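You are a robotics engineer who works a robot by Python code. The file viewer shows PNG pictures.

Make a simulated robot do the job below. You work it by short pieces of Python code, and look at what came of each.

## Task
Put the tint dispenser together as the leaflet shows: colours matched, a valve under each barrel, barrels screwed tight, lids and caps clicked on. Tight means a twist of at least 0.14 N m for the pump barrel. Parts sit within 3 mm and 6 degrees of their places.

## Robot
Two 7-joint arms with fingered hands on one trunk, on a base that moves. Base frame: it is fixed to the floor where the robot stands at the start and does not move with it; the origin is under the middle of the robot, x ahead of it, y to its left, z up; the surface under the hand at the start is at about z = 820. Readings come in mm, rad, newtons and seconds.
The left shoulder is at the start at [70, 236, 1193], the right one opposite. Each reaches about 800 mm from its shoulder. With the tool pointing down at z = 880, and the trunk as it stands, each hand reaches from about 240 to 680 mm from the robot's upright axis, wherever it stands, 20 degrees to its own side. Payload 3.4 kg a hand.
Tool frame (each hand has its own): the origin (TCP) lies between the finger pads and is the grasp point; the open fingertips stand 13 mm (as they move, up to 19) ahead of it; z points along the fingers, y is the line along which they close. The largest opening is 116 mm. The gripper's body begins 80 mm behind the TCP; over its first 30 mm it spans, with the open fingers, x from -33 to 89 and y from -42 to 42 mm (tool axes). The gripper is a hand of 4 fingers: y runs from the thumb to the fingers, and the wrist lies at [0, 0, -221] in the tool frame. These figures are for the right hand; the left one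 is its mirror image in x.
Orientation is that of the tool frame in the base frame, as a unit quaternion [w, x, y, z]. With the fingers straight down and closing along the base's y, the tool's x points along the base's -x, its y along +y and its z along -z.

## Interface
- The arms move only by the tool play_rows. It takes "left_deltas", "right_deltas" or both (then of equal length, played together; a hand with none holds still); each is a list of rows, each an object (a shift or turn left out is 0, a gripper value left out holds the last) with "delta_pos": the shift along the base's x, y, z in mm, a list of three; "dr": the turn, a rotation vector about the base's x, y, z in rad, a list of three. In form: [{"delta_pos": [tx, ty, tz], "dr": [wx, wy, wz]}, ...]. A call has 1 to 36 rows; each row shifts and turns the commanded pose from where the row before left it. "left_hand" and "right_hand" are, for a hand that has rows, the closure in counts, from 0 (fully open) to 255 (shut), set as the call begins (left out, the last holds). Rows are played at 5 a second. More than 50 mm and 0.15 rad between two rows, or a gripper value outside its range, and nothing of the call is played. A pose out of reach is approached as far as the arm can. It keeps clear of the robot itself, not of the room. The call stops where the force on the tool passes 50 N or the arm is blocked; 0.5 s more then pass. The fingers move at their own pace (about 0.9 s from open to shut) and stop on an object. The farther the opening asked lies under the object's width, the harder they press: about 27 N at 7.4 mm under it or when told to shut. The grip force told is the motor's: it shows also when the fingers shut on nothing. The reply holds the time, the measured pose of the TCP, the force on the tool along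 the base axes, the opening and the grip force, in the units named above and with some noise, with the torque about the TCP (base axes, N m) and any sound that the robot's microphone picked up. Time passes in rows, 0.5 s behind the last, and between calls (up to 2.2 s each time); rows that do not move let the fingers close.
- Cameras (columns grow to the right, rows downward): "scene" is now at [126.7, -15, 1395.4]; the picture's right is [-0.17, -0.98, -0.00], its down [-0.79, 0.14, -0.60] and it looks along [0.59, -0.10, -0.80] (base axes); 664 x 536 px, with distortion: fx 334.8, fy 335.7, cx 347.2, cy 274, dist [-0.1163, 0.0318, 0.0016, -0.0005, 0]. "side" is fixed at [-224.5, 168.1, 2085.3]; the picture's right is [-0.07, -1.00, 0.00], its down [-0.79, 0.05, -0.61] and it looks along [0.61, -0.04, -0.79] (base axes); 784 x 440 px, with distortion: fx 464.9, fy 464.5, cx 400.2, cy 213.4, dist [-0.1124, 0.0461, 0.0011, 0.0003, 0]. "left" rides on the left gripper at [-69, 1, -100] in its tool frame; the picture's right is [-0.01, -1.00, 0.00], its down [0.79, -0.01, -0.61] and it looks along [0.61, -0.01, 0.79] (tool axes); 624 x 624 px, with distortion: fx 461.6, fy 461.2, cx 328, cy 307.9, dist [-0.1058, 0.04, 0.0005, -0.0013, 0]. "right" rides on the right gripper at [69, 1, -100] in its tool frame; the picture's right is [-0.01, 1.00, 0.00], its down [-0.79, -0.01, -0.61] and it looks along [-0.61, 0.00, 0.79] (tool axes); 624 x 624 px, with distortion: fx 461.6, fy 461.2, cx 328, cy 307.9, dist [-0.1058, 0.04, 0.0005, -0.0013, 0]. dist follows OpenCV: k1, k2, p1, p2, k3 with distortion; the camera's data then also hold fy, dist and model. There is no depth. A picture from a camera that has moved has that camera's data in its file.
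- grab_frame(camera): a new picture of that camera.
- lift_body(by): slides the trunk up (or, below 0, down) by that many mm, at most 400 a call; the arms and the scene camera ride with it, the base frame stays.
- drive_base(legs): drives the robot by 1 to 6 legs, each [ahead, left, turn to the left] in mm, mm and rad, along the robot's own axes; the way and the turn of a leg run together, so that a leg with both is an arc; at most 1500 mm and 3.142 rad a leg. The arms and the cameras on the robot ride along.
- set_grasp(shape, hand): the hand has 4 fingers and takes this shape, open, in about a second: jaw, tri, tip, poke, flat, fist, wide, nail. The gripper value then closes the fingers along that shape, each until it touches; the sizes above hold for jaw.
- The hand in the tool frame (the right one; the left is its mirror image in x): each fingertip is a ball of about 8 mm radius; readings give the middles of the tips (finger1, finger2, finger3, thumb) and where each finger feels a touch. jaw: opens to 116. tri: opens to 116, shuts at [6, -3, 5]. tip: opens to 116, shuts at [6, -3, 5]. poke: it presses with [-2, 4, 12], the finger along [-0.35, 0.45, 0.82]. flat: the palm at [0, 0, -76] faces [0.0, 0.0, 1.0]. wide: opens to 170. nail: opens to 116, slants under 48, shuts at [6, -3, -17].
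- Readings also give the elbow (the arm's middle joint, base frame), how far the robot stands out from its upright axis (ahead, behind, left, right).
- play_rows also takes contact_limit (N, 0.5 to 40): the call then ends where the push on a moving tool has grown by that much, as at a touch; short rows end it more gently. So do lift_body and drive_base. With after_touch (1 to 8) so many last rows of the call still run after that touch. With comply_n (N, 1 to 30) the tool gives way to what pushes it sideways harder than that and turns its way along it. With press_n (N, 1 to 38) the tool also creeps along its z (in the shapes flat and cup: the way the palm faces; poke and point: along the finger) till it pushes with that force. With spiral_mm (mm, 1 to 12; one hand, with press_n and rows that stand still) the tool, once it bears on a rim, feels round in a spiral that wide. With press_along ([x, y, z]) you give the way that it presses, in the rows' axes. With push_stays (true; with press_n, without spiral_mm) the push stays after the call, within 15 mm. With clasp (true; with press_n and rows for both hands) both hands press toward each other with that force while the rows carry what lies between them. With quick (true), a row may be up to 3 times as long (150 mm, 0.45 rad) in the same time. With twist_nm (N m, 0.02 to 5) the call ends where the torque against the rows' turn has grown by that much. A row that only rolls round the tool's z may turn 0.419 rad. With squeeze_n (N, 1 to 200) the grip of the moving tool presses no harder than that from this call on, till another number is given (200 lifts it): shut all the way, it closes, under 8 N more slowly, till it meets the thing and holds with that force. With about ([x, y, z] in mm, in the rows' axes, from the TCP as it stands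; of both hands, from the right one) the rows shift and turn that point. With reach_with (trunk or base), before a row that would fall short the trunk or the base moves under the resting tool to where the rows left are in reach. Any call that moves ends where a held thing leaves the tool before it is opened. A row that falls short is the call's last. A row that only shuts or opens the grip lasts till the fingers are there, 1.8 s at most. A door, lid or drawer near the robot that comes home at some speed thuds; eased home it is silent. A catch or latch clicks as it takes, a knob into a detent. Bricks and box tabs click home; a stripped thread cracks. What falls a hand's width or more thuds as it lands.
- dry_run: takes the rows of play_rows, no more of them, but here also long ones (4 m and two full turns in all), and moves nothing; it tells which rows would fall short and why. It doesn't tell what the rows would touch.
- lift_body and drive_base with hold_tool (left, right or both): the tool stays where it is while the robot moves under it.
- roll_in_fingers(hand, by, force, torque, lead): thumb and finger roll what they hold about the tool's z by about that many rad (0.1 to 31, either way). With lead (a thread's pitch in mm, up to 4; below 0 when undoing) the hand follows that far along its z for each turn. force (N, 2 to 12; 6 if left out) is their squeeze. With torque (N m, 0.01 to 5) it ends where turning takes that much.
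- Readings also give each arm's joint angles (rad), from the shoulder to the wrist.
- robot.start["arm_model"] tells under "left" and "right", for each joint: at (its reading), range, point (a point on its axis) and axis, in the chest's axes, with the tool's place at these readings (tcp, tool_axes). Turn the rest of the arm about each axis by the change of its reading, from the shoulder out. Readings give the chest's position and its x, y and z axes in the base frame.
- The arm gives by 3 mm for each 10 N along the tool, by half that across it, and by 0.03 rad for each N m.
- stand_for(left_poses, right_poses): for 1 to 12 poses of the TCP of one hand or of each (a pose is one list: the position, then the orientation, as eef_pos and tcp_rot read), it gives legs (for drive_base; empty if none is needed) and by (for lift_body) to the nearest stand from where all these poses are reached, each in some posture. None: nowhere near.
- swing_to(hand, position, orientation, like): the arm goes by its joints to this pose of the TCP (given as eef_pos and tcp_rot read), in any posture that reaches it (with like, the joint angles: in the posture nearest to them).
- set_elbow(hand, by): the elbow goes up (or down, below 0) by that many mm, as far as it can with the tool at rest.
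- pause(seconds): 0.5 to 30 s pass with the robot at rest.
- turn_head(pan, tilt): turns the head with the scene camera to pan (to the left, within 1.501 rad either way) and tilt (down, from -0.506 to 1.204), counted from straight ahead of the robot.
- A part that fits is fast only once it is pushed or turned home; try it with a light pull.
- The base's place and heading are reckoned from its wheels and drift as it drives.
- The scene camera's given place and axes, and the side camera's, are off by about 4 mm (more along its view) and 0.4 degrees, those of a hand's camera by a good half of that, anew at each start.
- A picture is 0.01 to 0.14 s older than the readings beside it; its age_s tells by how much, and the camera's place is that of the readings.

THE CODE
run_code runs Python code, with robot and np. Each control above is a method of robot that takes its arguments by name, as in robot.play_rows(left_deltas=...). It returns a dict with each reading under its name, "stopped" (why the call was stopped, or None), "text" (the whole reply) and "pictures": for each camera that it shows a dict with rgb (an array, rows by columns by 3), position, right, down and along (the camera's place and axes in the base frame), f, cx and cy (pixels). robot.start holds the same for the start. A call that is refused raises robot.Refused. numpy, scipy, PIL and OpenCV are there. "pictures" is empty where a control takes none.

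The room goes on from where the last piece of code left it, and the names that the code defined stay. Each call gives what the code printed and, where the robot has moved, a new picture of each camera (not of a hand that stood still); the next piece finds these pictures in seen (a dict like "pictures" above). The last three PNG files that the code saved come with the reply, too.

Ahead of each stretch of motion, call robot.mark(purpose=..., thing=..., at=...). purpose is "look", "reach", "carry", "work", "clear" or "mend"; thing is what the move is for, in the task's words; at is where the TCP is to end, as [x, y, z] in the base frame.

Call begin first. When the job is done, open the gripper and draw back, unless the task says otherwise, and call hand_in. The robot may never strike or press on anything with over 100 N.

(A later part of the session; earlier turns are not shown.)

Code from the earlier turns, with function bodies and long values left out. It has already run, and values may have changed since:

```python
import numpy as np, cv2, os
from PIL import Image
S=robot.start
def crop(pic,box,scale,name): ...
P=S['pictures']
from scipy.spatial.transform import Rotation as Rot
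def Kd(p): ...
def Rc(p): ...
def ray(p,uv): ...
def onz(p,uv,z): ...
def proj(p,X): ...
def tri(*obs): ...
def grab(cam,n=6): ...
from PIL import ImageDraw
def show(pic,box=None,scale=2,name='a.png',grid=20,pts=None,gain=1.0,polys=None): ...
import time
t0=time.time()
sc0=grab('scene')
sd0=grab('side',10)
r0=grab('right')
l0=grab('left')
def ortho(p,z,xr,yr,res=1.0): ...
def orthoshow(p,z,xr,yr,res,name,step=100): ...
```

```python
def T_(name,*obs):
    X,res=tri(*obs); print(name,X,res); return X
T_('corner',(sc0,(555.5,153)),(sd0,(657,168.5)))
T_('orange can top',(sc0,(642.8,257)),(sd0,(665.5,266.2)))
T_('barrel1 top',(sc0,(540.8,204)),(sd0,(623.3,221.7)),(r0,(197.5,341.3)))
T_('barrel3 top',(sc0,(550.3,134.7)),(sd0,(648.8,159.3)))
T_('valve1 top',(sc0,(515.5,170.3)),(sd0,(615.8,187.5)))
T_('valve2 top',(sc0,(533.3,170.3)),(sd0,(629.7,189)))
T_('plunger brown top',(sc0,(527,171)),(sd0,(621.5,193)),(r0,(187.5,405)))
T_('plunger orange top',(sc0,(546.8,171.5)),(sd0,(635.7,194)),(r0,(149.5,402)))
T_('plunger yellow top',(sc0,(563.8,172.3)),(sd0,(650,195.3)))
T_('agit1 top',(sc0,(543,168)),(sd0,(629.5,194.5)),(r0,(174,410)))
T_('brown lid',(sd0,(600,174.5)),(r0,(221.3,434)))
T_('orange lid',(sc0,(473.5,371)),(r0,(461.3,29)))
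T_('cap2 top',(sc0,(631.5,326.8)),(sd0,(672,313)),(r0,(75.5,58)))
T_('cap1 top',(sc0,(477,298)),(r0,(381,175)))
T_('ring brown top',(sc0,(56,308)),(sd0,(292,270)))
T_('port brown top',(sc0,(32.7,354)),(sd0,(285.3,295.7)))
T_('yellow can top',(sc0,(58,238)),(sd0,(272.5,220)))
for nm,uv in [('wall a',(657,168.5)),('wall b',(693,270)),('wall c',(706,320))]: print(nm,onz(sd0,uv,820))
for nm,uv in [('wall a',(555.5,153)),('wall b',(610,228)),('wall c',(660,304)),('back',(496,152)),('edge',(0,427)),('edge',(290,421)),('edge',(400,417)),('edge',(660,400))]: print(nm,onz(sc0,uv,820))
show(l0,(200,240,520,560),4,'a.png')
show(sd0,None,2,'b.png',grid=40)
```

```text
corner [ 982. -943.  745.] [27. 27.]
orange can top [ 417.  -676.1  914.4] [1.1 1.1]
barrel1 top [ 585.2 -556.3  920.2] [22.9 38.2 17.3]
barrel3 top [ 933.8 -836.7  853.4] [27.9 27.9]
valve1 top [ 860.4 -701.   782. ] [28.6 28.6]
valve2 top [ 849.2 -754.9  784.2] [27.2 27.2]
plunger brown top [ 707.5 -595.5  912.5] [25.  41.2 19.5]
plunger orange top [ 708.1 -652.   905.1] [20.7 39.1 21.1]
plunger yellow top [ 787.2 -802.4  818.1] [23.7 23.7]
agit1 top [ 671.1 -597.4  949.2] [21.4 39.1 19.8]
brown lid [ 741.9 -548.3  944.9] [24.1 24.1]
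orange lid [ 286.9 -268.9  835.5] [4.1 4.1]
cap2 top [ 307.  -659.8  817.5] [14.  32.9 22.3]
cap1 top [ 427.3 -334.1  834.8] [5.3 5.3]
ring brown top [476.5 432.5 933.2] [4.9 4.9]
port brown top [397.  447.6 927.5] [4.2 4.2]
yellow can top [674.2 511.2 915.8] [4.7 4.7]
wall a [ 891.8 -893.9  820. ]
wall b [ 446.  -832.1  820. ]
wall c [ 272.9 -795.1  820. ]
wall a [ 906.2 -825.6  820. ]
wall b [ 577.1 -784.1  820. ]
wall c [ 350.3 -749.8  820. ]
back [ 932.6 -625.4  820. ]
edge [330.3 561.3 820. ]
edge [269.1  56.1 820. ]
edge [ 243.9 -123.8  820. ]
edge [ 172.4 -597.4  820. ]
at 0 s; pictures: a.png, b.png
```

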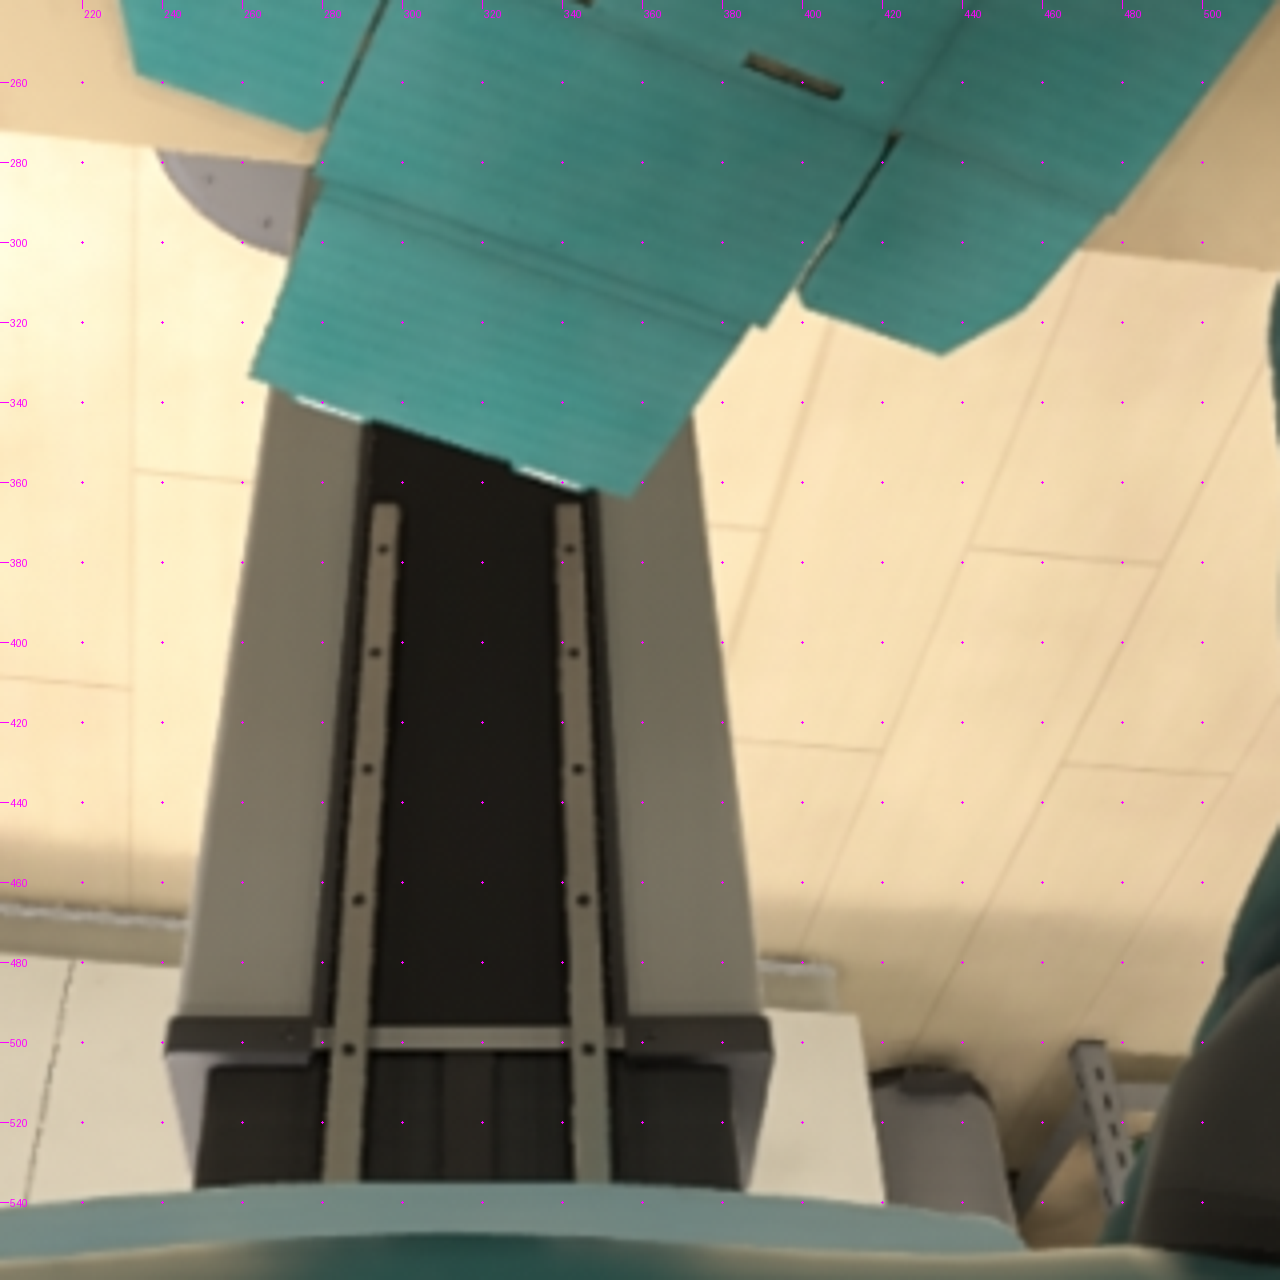

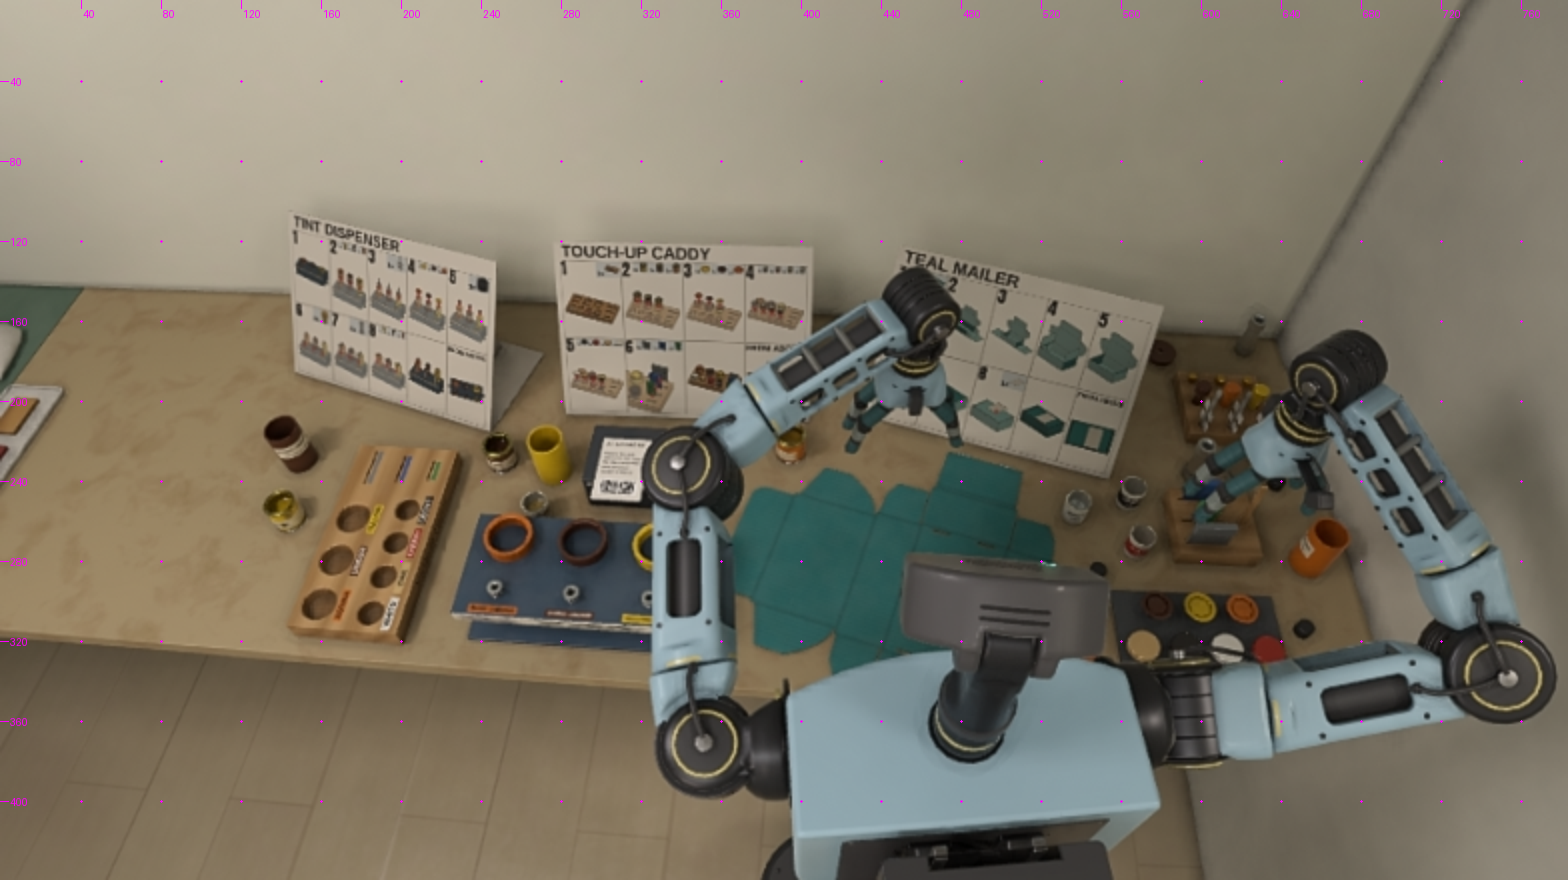

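```python
def D(box,scale):
    return lambda x,y:(box[0]+x/scale-.5,box[1]+y/scale-.5)
s=D((560,140),6); c=D((490,120),10); r=D((0,0),3); c4=D((420,110),4)
T_('corner',(sc0,c(655,335)),(sd0,s(470,178)))
T_('orange can top',(sc0,c4(893,590)),(sd0,s(636,760)))
T_('barrel1 top',(sc0,c(513,845)),(sd0,s(262,493)),(r0,r(594,1025)))
T_('barrel3 top',(sc0,c(608,153)),(sd0,s(416,118)))
T_('valve1 top',(sc0,c(260,508)),(sd0,s(218,288)))
T_('valve2 top',(sc0,c(438,508)),(sd0,s(301,296)))
T_('plunger brown top',(sc0,c(375,515)),(sd0,s(250,320)),(r0,r(563,1217)))
T_('plunger orange top',(sc0,c(572,520)),(sd0,s(338,325)),(r0,r(450,1207)))
T_('plunger yellow top',(sc0,c(742,525)),(sd0,s(424,333)))
T_('agit1 top',(sc0,c(535,485)),(sd0,s(299,332)),(r0,r(524,1230)))
T_('brown lid',(sd0,s(124,210)),(r0,r(666,1303)))
T_('cap2 top',(sc0,c4(846,868)),(sd0,s(555,1040)),(r0,r(228,175)))
print(onz(sc0,c(808,850),915), onz(sc0,c(935,1085),838), onz(sc0,c(915,495),935),onz(sc0,c(730,488),935))
print(onz(sd0,s(470,178),820),onz(sd0,s(680,830),820),onz(sd0,s(760,1090),820))
# floor-wall line in side
print(onz(sd0,(594,383),0),onz(sd0,(603,438),0))
AM=S['arm_model']
def fk(side,q,full=False):
    m=AM[side]; R=np.eye(3); t=np.zeros(3); pts=[];axs=[]
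    for i in range(7):
        a=np.array(m['axis'][i]);a=a/np.linalg.norm(a);p=np.array(m['point'][i])
        pts.append(R@p+t);axs.append(R@a)
        Ri=Rot.from_rotvec(a*(q[i]-m['at'][i])).as_matrix()
        t=R@(p-Ri@p)+t; R=R@Ri
    P=R@np.array(m['tcp'])+t; Rt=R@np.array(m['tool_axes']).T
    return (P,Rt,np.array(pts),np.array(axs)) if full else (P,Rt)
for sd in ['left','right']:
    P_,R_,pts,axs=fk(sd,np.zeros(7),True); print(sd,P_);print(np.round(R_,2).tolist());print(pts);print(np.round(axs,2).tolist())
print(S['text'])
```

```text
corner [ 880.3 -800.6  837. ] [2.8 2.8]
orange can top [ 417.2 -676.3  914.2] [1. 1.]
barrel1 top [ 599.2 -544.   904. ] [5.2 1.6 5.7]
barrel3 top [ 853.4 -721.4  921.2] [0.8 0.8]
valve1 top [ 769.4 -584.1  873.4] [1.2 1.2]
valve2 top [ 755.8 -628.3  879.4] [1.4 1.4]
plunger brown top [ 727.3 -584.9  893.5] [7.6 1.6 7.5]
plunger orange top [ 715.6 -633.2  897.9] [6.4 2.6 7.3]
plunger yellow top [ 699.1 -669.2  911.9] [2.1 2.1]
agit1 top [ 680.8 -581.2  938.7] [6.  1.6 6.1]
brown lid [ 876.6 -576.5  820. ] [2. 2.]
cap2 top [ 304.2 -622.4  838.8] [4.9 1.2 4.2]
[ 584.4 -607.9  915. ] [ 574.1 -684.9  838. ] [ 680.  -692.3  935. ] [ 688.  -643.5  935. ]
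[ 892.5 -815.   820. ] [ 423.4 -750.6  820. ] [ 274.8 -730.3  820. ]
[ 343.9 -748.6    0. ] [ 109.9 -717.9    0. ]
left [  69.1  236.8 -798.6]
[[0.0, 1.0, 0.0], [1.0, -0.0, -0.0], [-0.0, 0.0, -1.0]]
[[  67.3  171.     0. ]
 [  67.3  237.9   -0.1]
 [  67.5  237.8  -82.1]
 [  96.6  237.5 -273.5]
 [  68.1  237.4 -370.7]
 [  68.6  237.1 -577.1]
 [  68.7  237.  -632.2]]
[[0.0, -1.0, 0.0], [1.0, 0.0, 0.0], [-0.0, 0.0, 1.0], [-0.0, -1.0, 0.0], [-0.0, 0.0, 1.0], [-0.0, -1.0, 0.0], [-0.0, 0.0, 1.0]]
right [  69.3 -235.6 -797.7]
[[0.0, 1.0, 0.0], [1.0, -0.0, -0.0], [-0.0, 0.0, -1.0]]
[[  67.3 -167.4    0.5]
 [  67.3 -234.3    0.6]
 [  67.5 -234.4  -81.4]
 [  96.7 -234.7 -272.8]
 [  68.2 -234.9 -369.9]
 [  68.7 -235.3 -576.3]
 [  68.8 -235.3 -631.3]]
[[0.0, -1.0, 0.0], [-1.0, 0.0, -0.0], [0.0, -0.0, -1.0], [-0.0, -1.0, 0.0], [0.0, -0.0, -1.0], [-0.0, -1.0, 0.0], [0.0, -0.0, -1.0]]
t: 0.0
left_eef_pos: [477.0, -10.9, 1143.4]
left_tcp_rot: [-0.001, 0.001, 1.0, 0.002]
left_wrist_force: [0.5, -0.1, -1.0]
left_wrist_torque: [0.01, -0.04, -0.02]
left_opening: 116.1
left_finger_force: 0.1
left_shape: jaw
left_fingertips: [[-19.1, 65.8, 5.0], [19.2, 66.0, 3.8], [19.0, -65.9, 5.1], [-18.7, -66.3, 4.6]]
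left_joint angles: [1.815, 0.127, -1.344, 1.241, -1.415, 1.887, -0.405]
left_elbow: [332.6, 242.2, 1265.8]
right_eef_pos: [311.2, -389.2, 1203.5]
right_tcp_rot: [-0.001, 0.0, 1.0, -0.001]
right_wrist_force: [0.2, -0.2, -0.2]
right_wrist_torque: [0.0, 0.01, 0.02]
right_opening: 115.6
right_finger_force: 0.1
right_shape: jaw
right_fingertips: [[19.0, 66.2, 4.8], [-19.6, 66.2, 4.7], [-18.6, -65.5, 5.2], [18.9, -66.5, 4.8]]
right_joint angles: [0.436, 1.908, 0.171, 1.979, -0.998, 1.979, 2.054]
right_elbow: [55.6, -493.3, 1291.8]
trunk travel left (down, up): [-700.0, 240.0]
robot x, y, heading: [1.7, -1.4, 0.002]
stands out: [572.0, 263.0, 311.0, 567.0]
chest position: [2.6, -2.1, 1193.4]
chest axes: [[1.0, 0.0, -0.0022], [0.0, 1.0, 0.0015], [0.0022, -0.0015, 1.0]]
head pan, tilt: [-0.175, 0.929]
at 0 s; pictures: none, as the robot has not moved
```

```python
def onx(p,uv,x):
    r=ray(p,uv);o=np.array(p['position']);return o+r*(x-o[0])/r[0]
for x in [0,-50,-80,-110,-140]:
    print(x,[onx(l0,uv,x) for uv in [(265,340),(244,492),(373,342),(389,492),(248,535),(385,535)]])
    print('   side',[onx(sd0,uv,x) for uv in [(420,423),(527,410),(464,427),(551,421),(397,418),(579,403)]])
# base rim in scene
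for z in [100,200,300]:
    print(z,[onz(sc0,uv,z) for uv in [(277,497),(290,486),(390,472),(403,478)]], [onz(l0,uv,z) for uv in [(238,277),(255,297),(271,303)]])
print(onz(sc0,(288,473),820),onz(sc0,(369,489),820),onz(l0,(262,333),820),onz(l0,(357,363),820))
print('room behind',[onz(l0,uv,0) for uv in [(200,468),(400,482),(440,508),(472,500)]])
def q2R(q): return Rot.from_quat([q[1],q[2],q[3],q[0]]).as_matrix()
def R2q(R):
    q=Rot.from_matrix(R).as_quat(); return [q[3],q[0],q[1],q[2]]
RD=np.diag([-1.,1,-1])
def Rz(a): return Rot.from_rotvec([0,0,a]).as_matrix()
def Ry(a): return Rot.from_rotvec([0,a,0]).as_matrix()
def Rx(a): return Rot.from_rotvec([a,0,0]).as_matrix()
for P_ in [[417,-676,900],[853,-721,905],[876,-576,830]]:
    r_=robot.stand_for(right_poses=[list(P_)+R2q(RD)]); print(r_)
```

```text
0 [array([  0. ,  97.9, 623. ]), array([  0. ,  93.9, 920.8]), array([  0. , -94.6, 626.6]), array([  0. , -93.7, 919.7]), array([  0. ,  81.4, 978.1]), array([  0. , -83.4, 977.3])]
   side [array([   0. ,  111.9, 1072. ]), array([   0. , -105.9, 1108.5]), array([   0. ,   11.7, 1000.8]), array([   0. , -191.4,  981.7]), array([   0. ,  159.4, 1128.8]), array([   0. , -210.6, 1125.7])]
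-50 [array([-50. , 107.9, 566.4]), array([-50. , 103.5, 891.4]), array([ -50. , -102.3,  570.3]), array([ -50. , -101.4,  890.2]), array([-50. ,  89.8, 954. ]), array([-50. , -90.1, 953.1])]
   side [array([ -50. ,  124.4, 1297.7]), array([ -50. ,  -44.9, 1326.1]), array([ -50. ,   46.5, 1242.4]), array([ -50. , -111.3, 1227.5]), array([ -50. ,  161.3, 1341.8]), array([ -50. , -126.2, 1339.4])]
-80 [array([-80. , 113.8, 532.4]), array([-80. , 109.2, 873.8]), array([ -80. , -107. ,  536.5]), array([ -80. , -105.9,  872.5]), array([-80. ,  94.8, 939.5]), array([-80. , -94.1, 938.6])]
   side [array([ -80. ,  131.9, 1433.1]), array([ -80. ,   -8.3, 1456.6]), array([ -80. ,   67.4, 1387.3]), array([ -80. ,  -63.3, 1374.9]), array([ -80. ,  162.5, 1469.7]), array([ -80. ,  -75.6, 1467.6])]
-110 [array([-110. ,  119.8,  498.4]), array([-110. ,  114.9,  856.1]), array([-110. , -111.6,  502.7]), array([-110. , -110.5,  854.8]), array([-110. ,   99.8,  925. ]), array([-110. ,  -98.1,  924. ])]
   side [array([-110. ,  139.5, 1568.5]), array([-110. ,   28.3, 1587.1]), array([-110. ,   88.3, 1532.2]), array([-110. ,  -15.3, 1522.4]), array([-110. ,  163.6, 1597.5]), array([-110. ,  -25. , 1595.9])]
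-140 [array([-140. ,  125.7,  464.3]), array([-140. ,  120.6,  838.5]), array([-140. , -116.2,  468.9]), array([-140. , -115.1,  837.2]), array([-140. ,  104.9,  910.5]), array([-140. , -102.1,  909.5])]
   side [array([-140. ,  147. , 1703.9]), array([-140. ,   65. , 1717.6]), array([-140. ,  109.2, 1677.1]), array([-140. ,   32.8, 1669.9]), array([-140. ,  164.8, 1725.3]), array([-140. ,   25.6, 1724.1])]
100 [array([205.9, 210.5, 100. ]), array([232.3, 164.3, 100. ]), array([ 216.4, -179.3,  100. ]), array([ 189.7, -218.8,  100. ])] [array([-213. ,  251.4,  100. ]), array([-286.3,  207. ,  100. ]), array([-308.9,  159.4,  100. ])]
200 [array([199.8, 193.1, 200. ]), array([224.1, 150.5, 200. ]), array([ 209.5, -166.6,  200. ]), array([ 184.8, -203. ,  200. ])] [array([-146.6,  228.5,  200. ]), array([-213.4,  188. ,  200. ]), array([-234.1,  144.5,  200. ])]
300 [array([193.7, 175.7, 300. ]), array([216. , 136.6, 300. ]), array([ 202.6, -154. ,  300. ]), array([ 179.9, -187.3,  300. ])] [array([-80.1, 205.5, 300. ]), array([-140.5,  168.9,  300. ]), array([-159.2,  129.7,  300. ])]
[192.  66. 820.] [149.6 -51.6 820. ] [184.9  66.2 820. ] [135.9 -50.2 820. ]
room behind [array([-1361.1,   579.6,     0. ]), array([-1468.6,  -377.3,     0. ]), array([-1723.3,  -617.8,     0. ]), array([-1647.9,  -773. ,     0. ])]
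{'stopped': None, 'text': 'legs: [[75.0, -75.0, 0.0]]\nby: 0.0', 'legs': [[75.0, -75.0, 0.0]], 'by': 0.0, 'pictures': {}}
{'stopped': None, 'text': 'legs: None\nby: None', 'legs': None, 'by': None, 'pictures': {}}
{'stopped': None, 'text': 'legs: [[150.0, -375.0, 0.0], [0.0, 0.0, 0.524]]\nby: -100.0', 'legs': [[150.0, -375.0, 0.0], [0.0, 0.0, 0.524]], 'by': -100.0, 'pictures': {}}
at 0 s; pictures: scene, side
```

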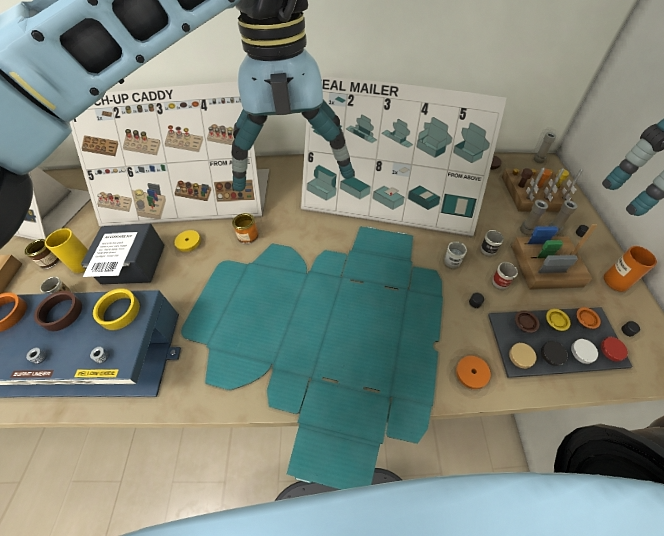

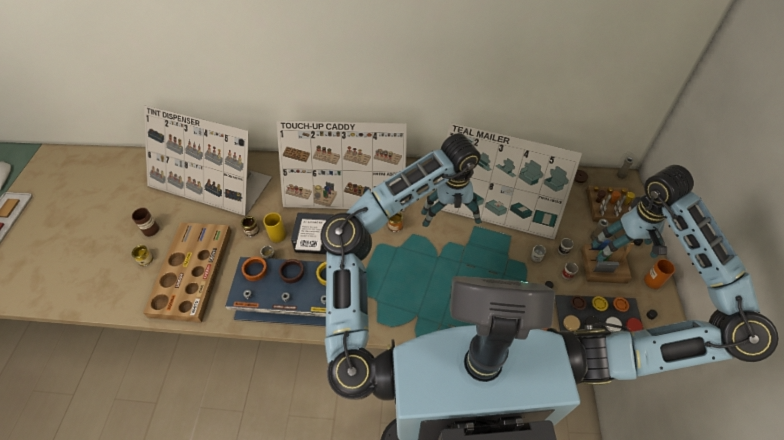

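```python
TH=-0.134
RT=Rz(TH)
def uv2xy(u,v,z=0): return RT@np.array([u,v,z],float)
def xy2uv(P): return RT.T@np.array(P,float)
def Rdown(a):
    "tool down, tool x at angle a (rad) in the table frame"
    return RT@Rz(a-np.pi)@RD
ST={'last':S}
def state(n=3):
    rs=[robot.grab_frame(camera='side') for i in range(n)]
    return rs
g=robot.grab_frame(camera='right'); print([k for k in g.keys()]); print(g['text'])
gs=[robot.grab_frame(camera='right') for i in range(5)]
for g in gs: print(g.get('right_eef_pos'),g.get('right_tcp_rot'),g['pictures']['right']['position'],g['pictures']['right']['along'].tolist())
def smooth_path(P0,R0,wps,step=40.,rstep=0.12,blend=0.35,nmin=3,ease=True):
    Ps=[np.array(P0,float)];Rs=[R0]
    for w in wps:
        Ps.append(np.array(w[0],float)); Rs.append(w[1] if w[1] is not None else Rs[-1])
    # dense polyline in (pos, rot)
    cost=[max(np.linalg.norm(Ps[i+1]-Ps[i])/step,Rot.from_matrix(Rs[i+1]@Rs[i].T).magnitude()/rstep,1e-3) for i in range(len(Ps)-1)]
    cum=np.r_[0,np.cumsum(cost)]
    def at(s):
        s=min(max(s,0),cum[-1]); i=min(np.searchsorted(cum,s,side='right')-1,len(cost)-1); f=(s-cum[i])/cost[i]
        return Ps[i]+(Ps[i+1]-Ps[i])*f, Rot.from_rotvec(Rot.from_matrix(Rs[i+1]@Rs[i].T).as_rotvec()*f).as_matrix()@Rs[i]
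    L=cum[-1]
    n=max(nmin,int(np.ceil(L+(2 if ease else 0))))
    w=np.ones(n)
    if ease:
        k=np.arange(n); w=np.minimum(1,np.minimum((k+1)/3.,(n-k)/3.))
    ss=np.cumsum(w)/w.sum()*L
    out=[]
    for s in ss:
        h=min(blend*2,s,L-s)
        if h>1e-6 and len(cost)>1:
            pp=[at(s+d) for d in np.linspace(-h,h,5)]
            out.append((np.mean([p[0] for p in pp],0),Rot.from_matrix([p[1] for p in pp]).mean().as_matrix()))
        else: out.append(at(s))
    return out
def to_rows(P0,R0,path):
    rows=[];P=np.array(P0,float);R=R0
    for Pn,Rn in path:
        rows.append({'delta_pos':[float(x) for x in Pn-P],'dr':[float(x) for x in Rot.from_matrix(Rn@R.T).as_rotvec()]});P,R=Pn,Rn
    return rows
def pose(r,h): return np.array(r[h+'_eef_pos'],float),q2R(r[h+'_tcp_rot'])
P0,R0=pose(S,'right')
rows=to_rows(P0,R0,smooth_path(P0,R0,[([417-90,-676,1000],Rdown(np.pi/2)),([417-90,-676,895],None)]))
d=robot.dry_run(right_deltas=rows); print(len(rows),d)
```

```text
['stopped', 'text', 'taken', 'pictures']
taken
None None [ 241.1 -390.3 1302.7] [0.606, -0.0044, -0.7955]
None None [ 241.1 -390.3 1302.7] [0.606, -0.0044, -0.7955]
None None [ 241.1 -390.3 1302.7] [0.606, -0.0044, -0.7955]
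None None [ 241.1 -390.3 1302.7] [0.606, -0.0044, -0.7955]
None None [ 241.1 -390.3 1302.7] [0.606, -0.0044, -0.7955]
19 {'stopped': None, 'text': 'every row is in reach\nright fingertips at the last pose, as now bent (base frame): [[393.0, -665.0, 891.0], [388.0, -703.0, 891.0], [257.0, -685.0, 891.0], [262.0, -647.0, 890.0]]', 'every row is in reach': '', 'right fingertips at the last pose, as now bent (base frame)': [[393.0, -665.0, 891.0], [388.0, -703.0, 891.0], [257.0, -685.0, 891.0], [262.0, -647.0, 890.0]], 'pictures': {}}
at 0 s; pictures: scene, side
```

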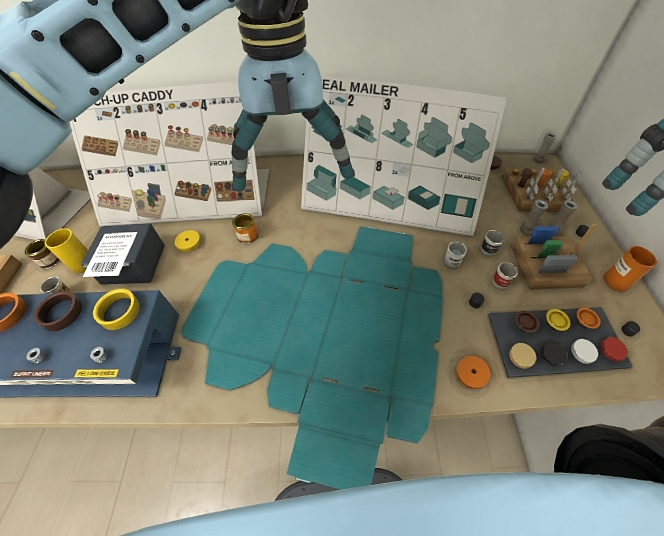

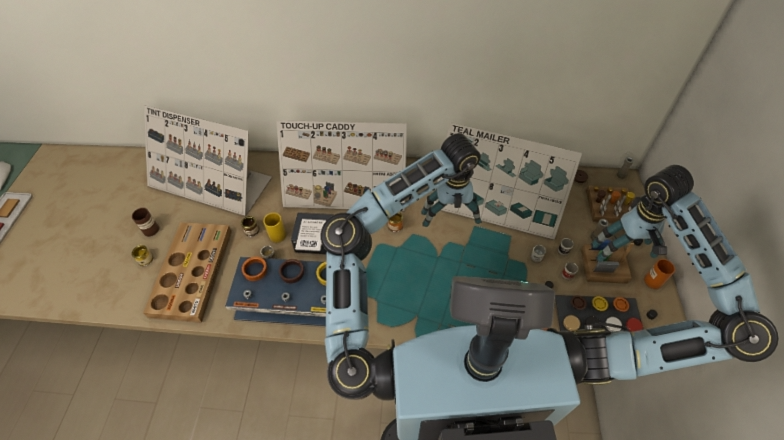

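```python
def chest(r): return np.array(r['chest position'],float),np.array(r['chest axes'],float).T
def ik_follow(side,q,path,C,RC,w=None):
    q=np.array(q,float);out=[];rng=np.array(AM[side]['range'])
    for Pn,Rn in path:
        Pl=RC.T@(Pn-C);Rl=RC.T@Rn
        for it in range(30):
            P,R,pts,axs=fk(side,q,True)
            e=np.r_[(Pl-P)/300,Rot.from_matrix(Rl@R.T).as_rotvec()]
            if np.linalg.norm(e)<1e-4: break
            J=np.vstack([np.cross(axs,P-pts).T/300,axs.T])
            dq=J.T@np.linalg.solve(J@J.T+1e-3*np.eye(6),e)
            q=np.clip(q+dq*min(1,0.2/np.abs(dq).max()),rng[:,0],rng[:,1])
        P,R,pts,axs=fk(side,q,True)
        out.append((q.copy(),pts@RC.T+C,np.linalg.norm(P-Pl)))
    return out
C,RC=chest(S); C=C+[90,0,0]
P0,R0=pose(S,'right');P0=P0+[90,0,0]
path=smooth_path(P0,R0,[([417,-676,1000],Rdown(np.pi/2)),([417,-676,895],None)])
for (q,pts,e),(P,_) in list(zip(ik_follow('right',S['right_joint angles'],path,C,RC),path))[::2]:
    print(P,np.round(q,2).tolist(),'elbow',xy2uv(pts[3]),'wrist',xy2uv(pts[5]),round(e,1))
# canister diameter
for p,a,b in [(sc0,c4(840,565),c4(947,610)),(sd0,s(584,745),s(688,775))]:
    print(np.linalg.norm(onz(p,a,914)-onz(p,b,914)))
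print(xy2uv([417,-676,914]), xy2uv(onz(sc0,c4(693,460),935)))
```

```text
[ 401.6 -395.9 1198.8] [0.45, 1.89, 0.14, 1.97, -1.03, 1.98, 2.07] elbow [ 211.3 -470.7 1286.8] wrist [ 451.2 -338.2 1420.2] 0.0
[ 403.4 -429.2 1175.1] [0.7, 1.81, -0.15, 1.95, -1.16, 2.01, 2.18] elbow [ 208.4 -479.5 1258.4] wrist [ 457.5 -371.  1396.5] 0.0
[ 405.6 -469.2 1146.8] [0.83, 1.9, -0.43, 1.91, -1.21, 1.89, 2.25] elbow [ 186.7 -478.6 1264.3] wrist [ 465.  -410.5 1368.2] 0.0
[ 407.8 -509.1 1118.4] [0.83, 1.95, -0.58, 1.84, -1.24, 1.77, 2.33] elbow [ 177.  -476.7 1270. ] wrist [ 472.4 -449.9 1339.8] 0.0
[ 410.  -549.1 1090. ] [0.8, 1.96, -0.68, 1.74, -1.28, 1.68, 2.44] elbow [ 178.2 -476.8 1269.8] wrist [ 479.9 -489.2 1311.4] 0.0
[ 412.2 -589.1 1061.7] [0.76, 1.93, -0.75, 1.6, -1.31, 1.61, 2.55] elbow [ 187.3 -478.7 1264. ] wrist [ 487.4 -528.6 1283.1] 0.0
[ 414.4 -629.1 1033.3] [0.72, 1.86, -0.78, 1.44, -1.35, 1.56, 2.67] elbow [ 202.6 -481.4 1251.6] wrist [ 494.8 -568.  1254.7] 0.0
[ 416.5 -667.6 1003.1] [0.67, 1.76, -0.77, 1.24, -1.4, 1.53, 2.77] elbow [ 223.  -483.4 1231. ] wrist [ 502.  -605.9 1224.5] 0.0
[ 417.  -676.   934.6] [0.62, 1.7, -0.9, 1.19, -1.37, 1.36, 2.78] elbow [ 234.2 -483.6 1213.6] wrist [ 503.5 -614.2 1156. ] 0.0
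[ 417. -676.  895.] [0.59, 1.65, -0.95, 1.15, -1.36, 1.27, 2.77] elbow [ 241.7 -482.9 1200.8] wrist [ 503.5 -614.2 1116.4] 0.0
53.37089304897735
52.25308465120302
[ 503.6 -614.2  914. ] [ 577.4 -524.7  935. ]
at 0 s; pictures: none, as the robot has not moved
```

```python
def circle3(c,axis,r,n=48):
    a=np.array(axis,float);a/=np.linalg.norm(a);e1=np.cross(a,[1,0,0] if abs(a[0])<.9 else [0,1,0]);e1/=np.linalg.norm(e1);e2=np.cross(a,e1)
    t=np.linspace(0,2*np.pi,n+1);return np.array(c)+r*(np.outer(np.cos(t),e1)+np.outer(np.sin(t),e2))
C,RC=chest(S)
polys=[]
for sd in ['right','left']:
    P_,R_,pts,axs=fk(sd,S[sd+'_joint angles'],True)
    W=RC@pts[5]+C;ax=RC@axs[5]
    polys+=[proj(sd0,circle3(W+ax*k,ax,35)) for k in (-40,40)]
show(sd0,(620,140,740,260),7,'a.png',polys=polys,grid=0)
show(sd0,(420,120,500,200),8,'b.png',polys=polys,grid=0)
```

```text
at 0 s; pictures: a.png, b.png
```

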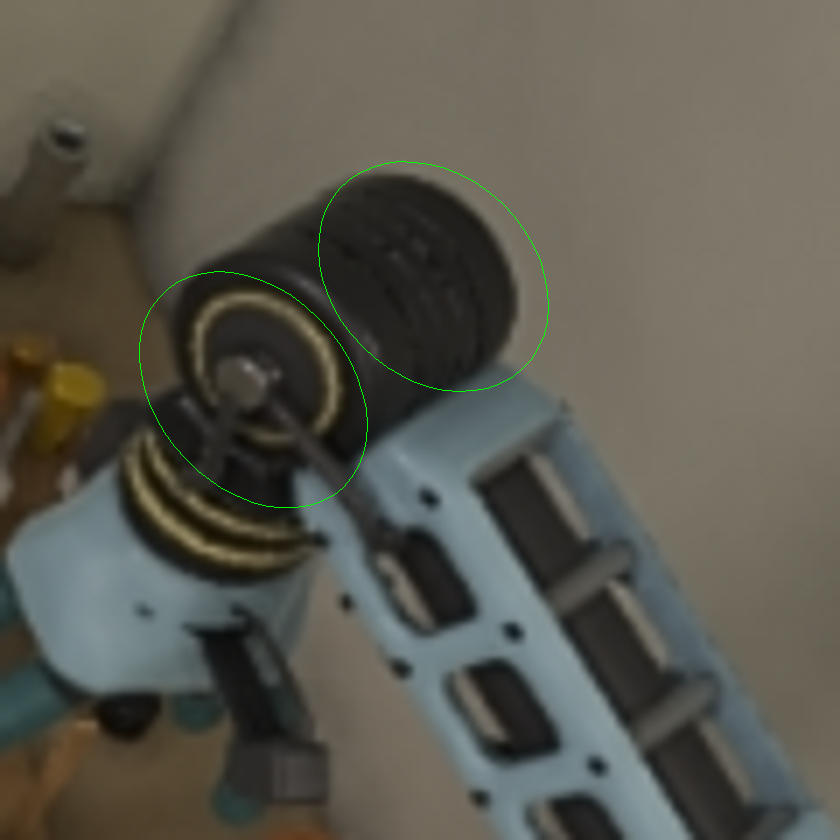

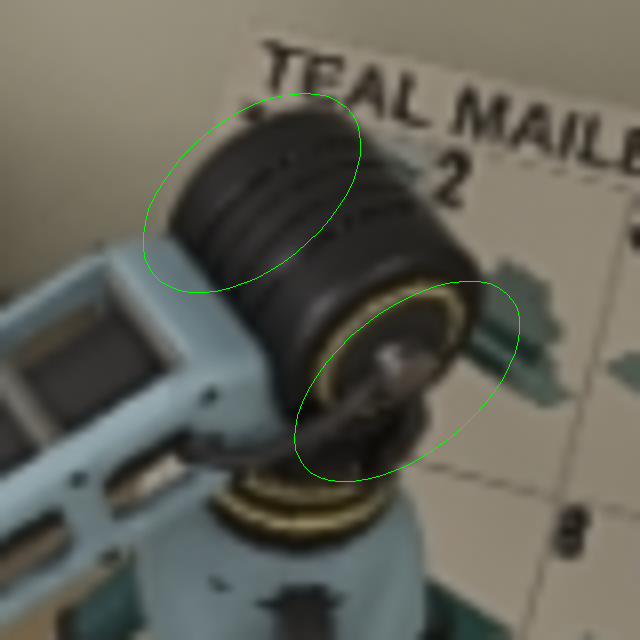

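```python
LOG=[];SN=[];ST['stand']=0
def rec(r,tag='',hands=('right',),quiet=False):
    if 'right_eef_pos' in r: ST['last']=r
    LOG.append((tag,{k:v for k,v in r.items() if k!='pictures'}))
    if quiet: return r
    print(f"[{tag}] t={r.get('t')} stopped={r.get('stopped')} base={r.get('robot x, y, heading')} chestz={r['chest position'][2]}")
    for h in hands:
        R=q2R(r[h+'_tcp_rot'])
        print(f"  {h}: pos={r[h+'_eef_pos']} z={np.round(R[:,2],3).tolist()} yawT={np.degrees(np.arctan2(R[1,0],R[0,0])-TH):.1f} F={r[h+'_wrist_force']} T={r[h+'_wrist_torque']} open={r[h+'_opening']} grip={r[h+'_finger_force']} q={r[h+'_joint angles']} elb={r[h+'_elbow']}")
    known=set(S.keys())
    for line in r['text'].split('\n'):
        k=line.split(':')[0]
        if k not in known: print('   *',line)
    return r
def cur(h): return pose(ST['last'],h)
def go(h,wps,step=40.,rstep=0.12,grip=None,tag='',hold=0,ease=True,nmin=3,blend=0.35,quiet=False,**kw):
    P0,R0=cur(h)
    rows=to_rows(P0,R0,smooth_path(P0,R0,wps,step,rstep,blend,nmin,ease))+[{'delta_pos':[0,0,0]}]*hold
    if grip is not None: kw[h+'_hand']=grip
    while True:
        r=robot.play_rows(**{h+'_deltas':rows[:36]},**kw); rows=rows[36:]
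        rec(r,tag,(h,),quiet)
        if not rows or r['stopped']: return r
def go2(wl,wr,step=40.,rstep=0.12,gl=None,gr=None,tag='',**kw):
    n=3
    for _ in range(2):
        pl=smooth_path(*cur('left'),wl,step,rstep,nmin=n);pr=smooth_path(*cur('right'),wr,step,rstep,nmin=n);n=max(len(pl),len(pr))
    a=to_rows(*cur('left'),pl);b=to_rows(*cur('right'),pr)
    if gl is not None: kw['left_hand']=gl
    if gr is not None: kw['right_hand']=gr
    while True:
        r=robot.play_rows(left_deltas=a[:36],right_deltas=b[:36],**kw);a=a[36:];b=b[36:]
        rec(r,tag,('left','right'))
        if not a or r['stopped']: return r
def drive(legs,tag='drive',hands=(),**kw):
    r=robot.drive_base(legs=[[float(x) for x in l] for l in legs],**kw); ST['stand']+=1
    return rec(r,tag,hands)
def snap(cam,n=3,tag=''):
    p=grab(cam,n); p['cam']=cam;p['stand']=ST['stand'];p['tag']=tag;p['read']={k:v for k,v in ST['last'].items() if k not in('pictures','text')}
    SN.append(p); p['id']=len(SN)-1; return p
for p,cam in [(sc0,'scene'),(sd0,'side'),(r0,'right'),(l0,'left')]:
    p.update(cam=cam,stand=0,tag='start',read={k:v for k,v in S.items() if k not in('pictures','text','arm_model')});SN.append(p);p['id']=len(SN)-1
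robot.mark(purpose='reach',thing='orange canister',at=[417,-676,895])
drive([[90,0,0]],hands=('right','left'))
rA=snap('right');scA=snap('scene');lA=snap('left')
go('right',[([412,-600,1060],Rdown(np.radians(112)))],tag='mid')
rB=snap('right')
go('right',[([417,-674,985],Rdown(np.pi/2))],tag='hover')
rC=snap('right');scC=snap('scene')
for p in [r0,rA,rB,rC]:
    P,R=pose(p['read'],'right');print(R.T@(p['position']-P),np.round(R.T@p['along'],4).tolist(),np.round(R.T@p['right'],4).tolist())
```

```text
[drive] t=1.6 stopped=None base=[90.7, -1.5, -0.0] chestz=1193.2
  right: pos=[404.5, -389.1, 1202.4] z=[-0.006, 0.002, -1.0] yawT=-172.3 F=[-0.3, -0.7, 0.5] T=[-0.01, -0.02, -0.01] open=115.6 grip=0.0 q=[0.435, 1.908, 0.171, 1.977, -0.998, 1.979, 2.053] elb=[147.1, -494.9, 1294.5]
  left: pos=[570.4, -11.6, 1141.6] z=[-0.006, -0.0, -1.0] yawT=-172.2 F=[-0.4, -1.0, 0.2] T=[0.03, -0.02, -0.01] open=116.1 grip=0.1 q=[1.815, 0.126, -1.346, 1.237, -1.415, 1.888, -0.407] elb=[429.3, 244.3, 1265.8]
[mid] t=5.6 stopped=None base=[90.7, -1.5, -0.0] chestz=1194.5
  right: pos=[408.4, -600.2, 1061.1] z=[-0.002, -0.009, -1.0] yawT=112.1 F=[-0.9, 0.7, 0.3] T=[0.03, 0.01, -0.02] open=115.6 grip=0.1 q=[0.487, 2.093, -0.682, 1.595, -1.122, 1.438, 2.592] elb=[124.0, -480.0, 1312.2]
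   * right joints allow a turn about the tool's z of: [0.698, -5.585]
[hover] t=7.4 stopped=None base=[90.7, -1.5, -0.0] chestz=1194.5
  right: pos=[417.1, -672.9, 984.3] z=[-0.001, 0.007, -1.0] yawT=89.8 F=[0.2, -1.1, 1.3] T=[0.05, 0.0, 0.01] open=115.6 grip=0.2 q=[0.307, 1.861, -0.646, 1.237, -1.192, 1.365, 2.77] elb=[162.0, -503.9, 1259.7]
   * right joints allow a turn about the tool's z of: [0.175, -5.76]
[ 70.3  -1.3 -99.1] [-0.6076, -0.0028, 0.7943] [-0.0086, 1.0, -0.003]
[  69.6   -0.2 -100. ] [-0.6073, -0.005, 0.7945] [-0.0089, 1.0, -0.0005]
[  67.5    0.  -100.1] [-0.605, -0.0067, 0.7961] [-0.0087, 1.0, 0.0018]
[  68.8    0.4 -101.3] [-0.6097, -0.0043, 0.7926] [-0.0087, 1.0, -0.0014]
at 7 s; pictures: scene, right, left, side
```

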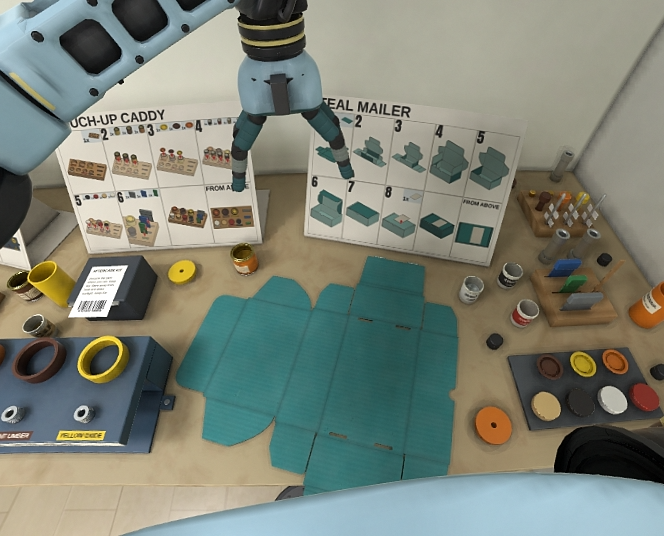

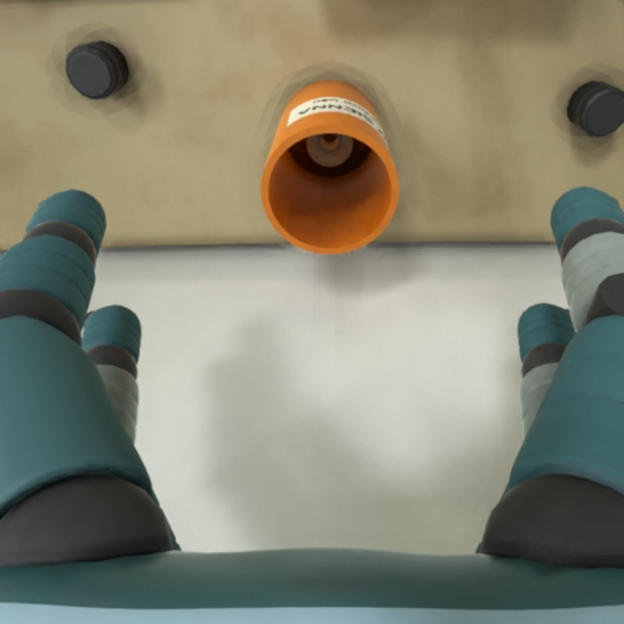

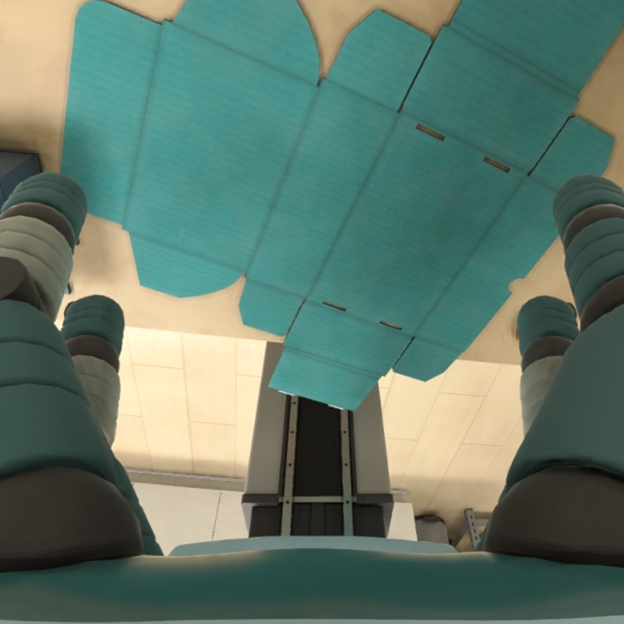

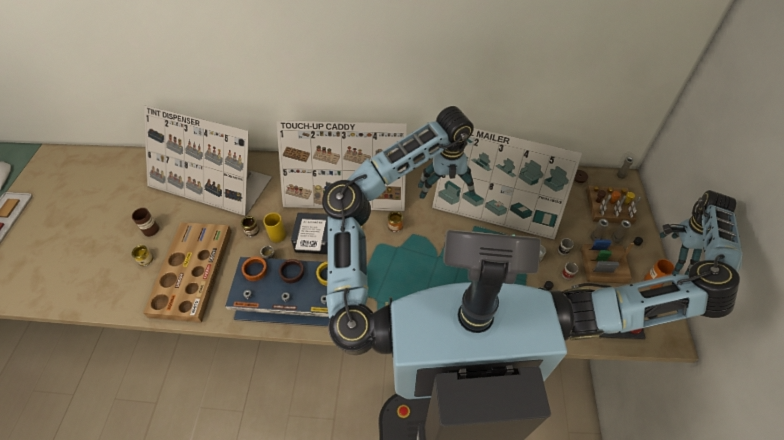

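```python
from scipy.optimize import least_squares
from scipy.ndimage import map_coordinates, gaussian_filter
def img_s(p,sig=0.7):
    key='_s%.1f'%sig
    if key not in p: p[key]=np.stack([gaussian_filter(p['rgb'][...,k].astype(float),sig) for k in range(3)],-1)
    return p[key]
def edges_along(p,uv,nrm,w=4,sig=0.7,pol=0):
    I=img_s(p,sig); ts=np.arange(-w-1,w+1.01,0.25)
    U=uv[:,None,0]+nrm[:,None,0]*ts;V=uv[:,None,1]+nrm[:,None,1]*ts
    pr=np.stack([map_coordinates(I[...,k],[V,U],order=1,mode='nearest') for k in range(3)],-1)
    d=(pr[:,4:]-pr[:,:-4]); tt=ts[2:-2]
    g=np.linalg.norm(d,axis=-1)
    if pol: g=g*((d.sum(-1)*pol)>0)
    i=np.argmax(g,1); off=np.zeros(len(uv));st=np.zeros(len(uv))
    for k in range(len(uv)):
        if i[k]<=0 or i[k]>=len(tt)-1: continue
        lo=max(0,i[k]-5);hi=min(len(tt),i[k]+6);ww=np.clip(g[k,lo:hi]-0.6*g[k,i[k]],0,None)
        if ww.sum()<=0: continue
        off[k]=(ww*tt[lo:hi]).sum()/ww.sum();st[k]=g[k,i[k]]
    H,W=I.shape[:2]
    st[(uv[:,0]<2)|(uv[:,1]<2)|(uv[:,0]>W-3)|(uv[:,1]>H-3)]=0
    return uv+nrm*off[:,None],st
def circ_pts(c,r,ang,axis=None):
    X=np.c_[np.cos(ang),np.sin(ang),0*ang]*r
    if axis is not None:
        a=np.array(axis,float);a/=np.linalg.norm(a);k=np.cross([0,0,1],a)
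        X=X@Rot.from_rotvec(k/max(np.linalg.norm(k),1e-9)*np.arccos(np.clip(a[2],-1,1))).as_matrix().T
    return X+np.array(c)
def circ_edges(p,c,r,w=4,arc=None,n=72,thr=4,pol=0):
    "arc=(a0,a1) degrees, 0 = side facing the camera"
    d=np.array(p['position'])-np.array(c);a0=np.arctan2(d[1],d[0])
    ang=a0+np.radians(np.linspace(*(arc or (0,360)),n,endpoint=False))
    uv=proj(p,circ_pts(c,r,ang));tg=proj(p,circ_pts(c,r,ang+0.01))-uv
    nr=np.c_[tg[:,1],-tg[:,0]];nr/=np.linalg.norm(nr,axis=1)[:,None]
    nr*=np.sign(((uv-proj(p,c))*nr).sum(1))[:,None]
    e,st=edges_along(p,uv,nr,w,pol=pol);return e[st>thr]
def circ_res(p,e,c,r):
    "residual in pixels"
    X=np.atleast_2d(onz(p,e,c[2]));ang=np.arctan2(X[:,1]-c[1],X[:,0]-c[0])
    uv=np.atleast_2d(proj(p,circ_pts(c,r,ang)));tg=np.atleast_2d(proj(p,circ_pts(c,r,ang+0.01)))-uv
    nr=np.c_[tg[:,1],-tg[:,0]];nr/=np.linalg.norm(nr,axis=1)[:,None]
    return ((e-uv)*nr).sum(1)
def fit_circle(ps,c,r,free='xyr',ws=(6,3,2),arc=None,thr=4,pol=0,verbose=True):
    if isinstance(ps,dict): ps=[ps]
    x=np.r_[np.array(c,float),r];idx=['xyzr'.index(k) for k in free]
    for w in ws:
        E=[circ_edges(p,x[:3],x[3],w,arc,thr=thr,pol=pol) for p in ps]
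        def f(v):
            y=x.copy();y[idx]=v
            return np.concatenate([circ_res(p,e,y[:3],y[3]) for p,e in zip(ps,E) if len(e)>2])
        o=least_squares(f,x[idx],loss='cauchy',f_scale=0.5);x[idx]=o.x
    res=f(o.x)
    if verbose: print('circle',np.round(x,2).tolist(),'n',len(res),'inl',int((abs(res)<0.7).sum()),'med',round(float(np.median(abs(res))),2))
    return x,E
def cpoly(p,c,r): return proj(p,circ_pts(c,r,np.linspace(0,2*np.pi,60)))
c0=onz(rC,(330,182),914);print(c0)
xC,E=fit_circle(rC,c0,26,'xyr',ws=(8,4,2))
show(rC,(230,50,430,280),4,'a.png',pts=None,polys=[cpoly(rC,xC[:3],xC[3]),cpoly(rC,[xC[0],xC[1],820],xC[3])],grid=0)
show(rB,None,1.5,'b.png',polys=[cpoly(rB,xC[:3],xC[3]),cpoly(rB,[xC[0],xC[1],820],xC[3])],grid=0)
print(scC['position'],scA['position'])
```

```text
[ 417.7 -673.6  914. ]
circle [417.75, -674.91, 914.0, 28.03] n 50 inl 28 med 0.59
[ 218.6  -16.  1395.8] [ 220.8  -15.1 1395.2]
at 7 s; pictures: a.png, b.png
```

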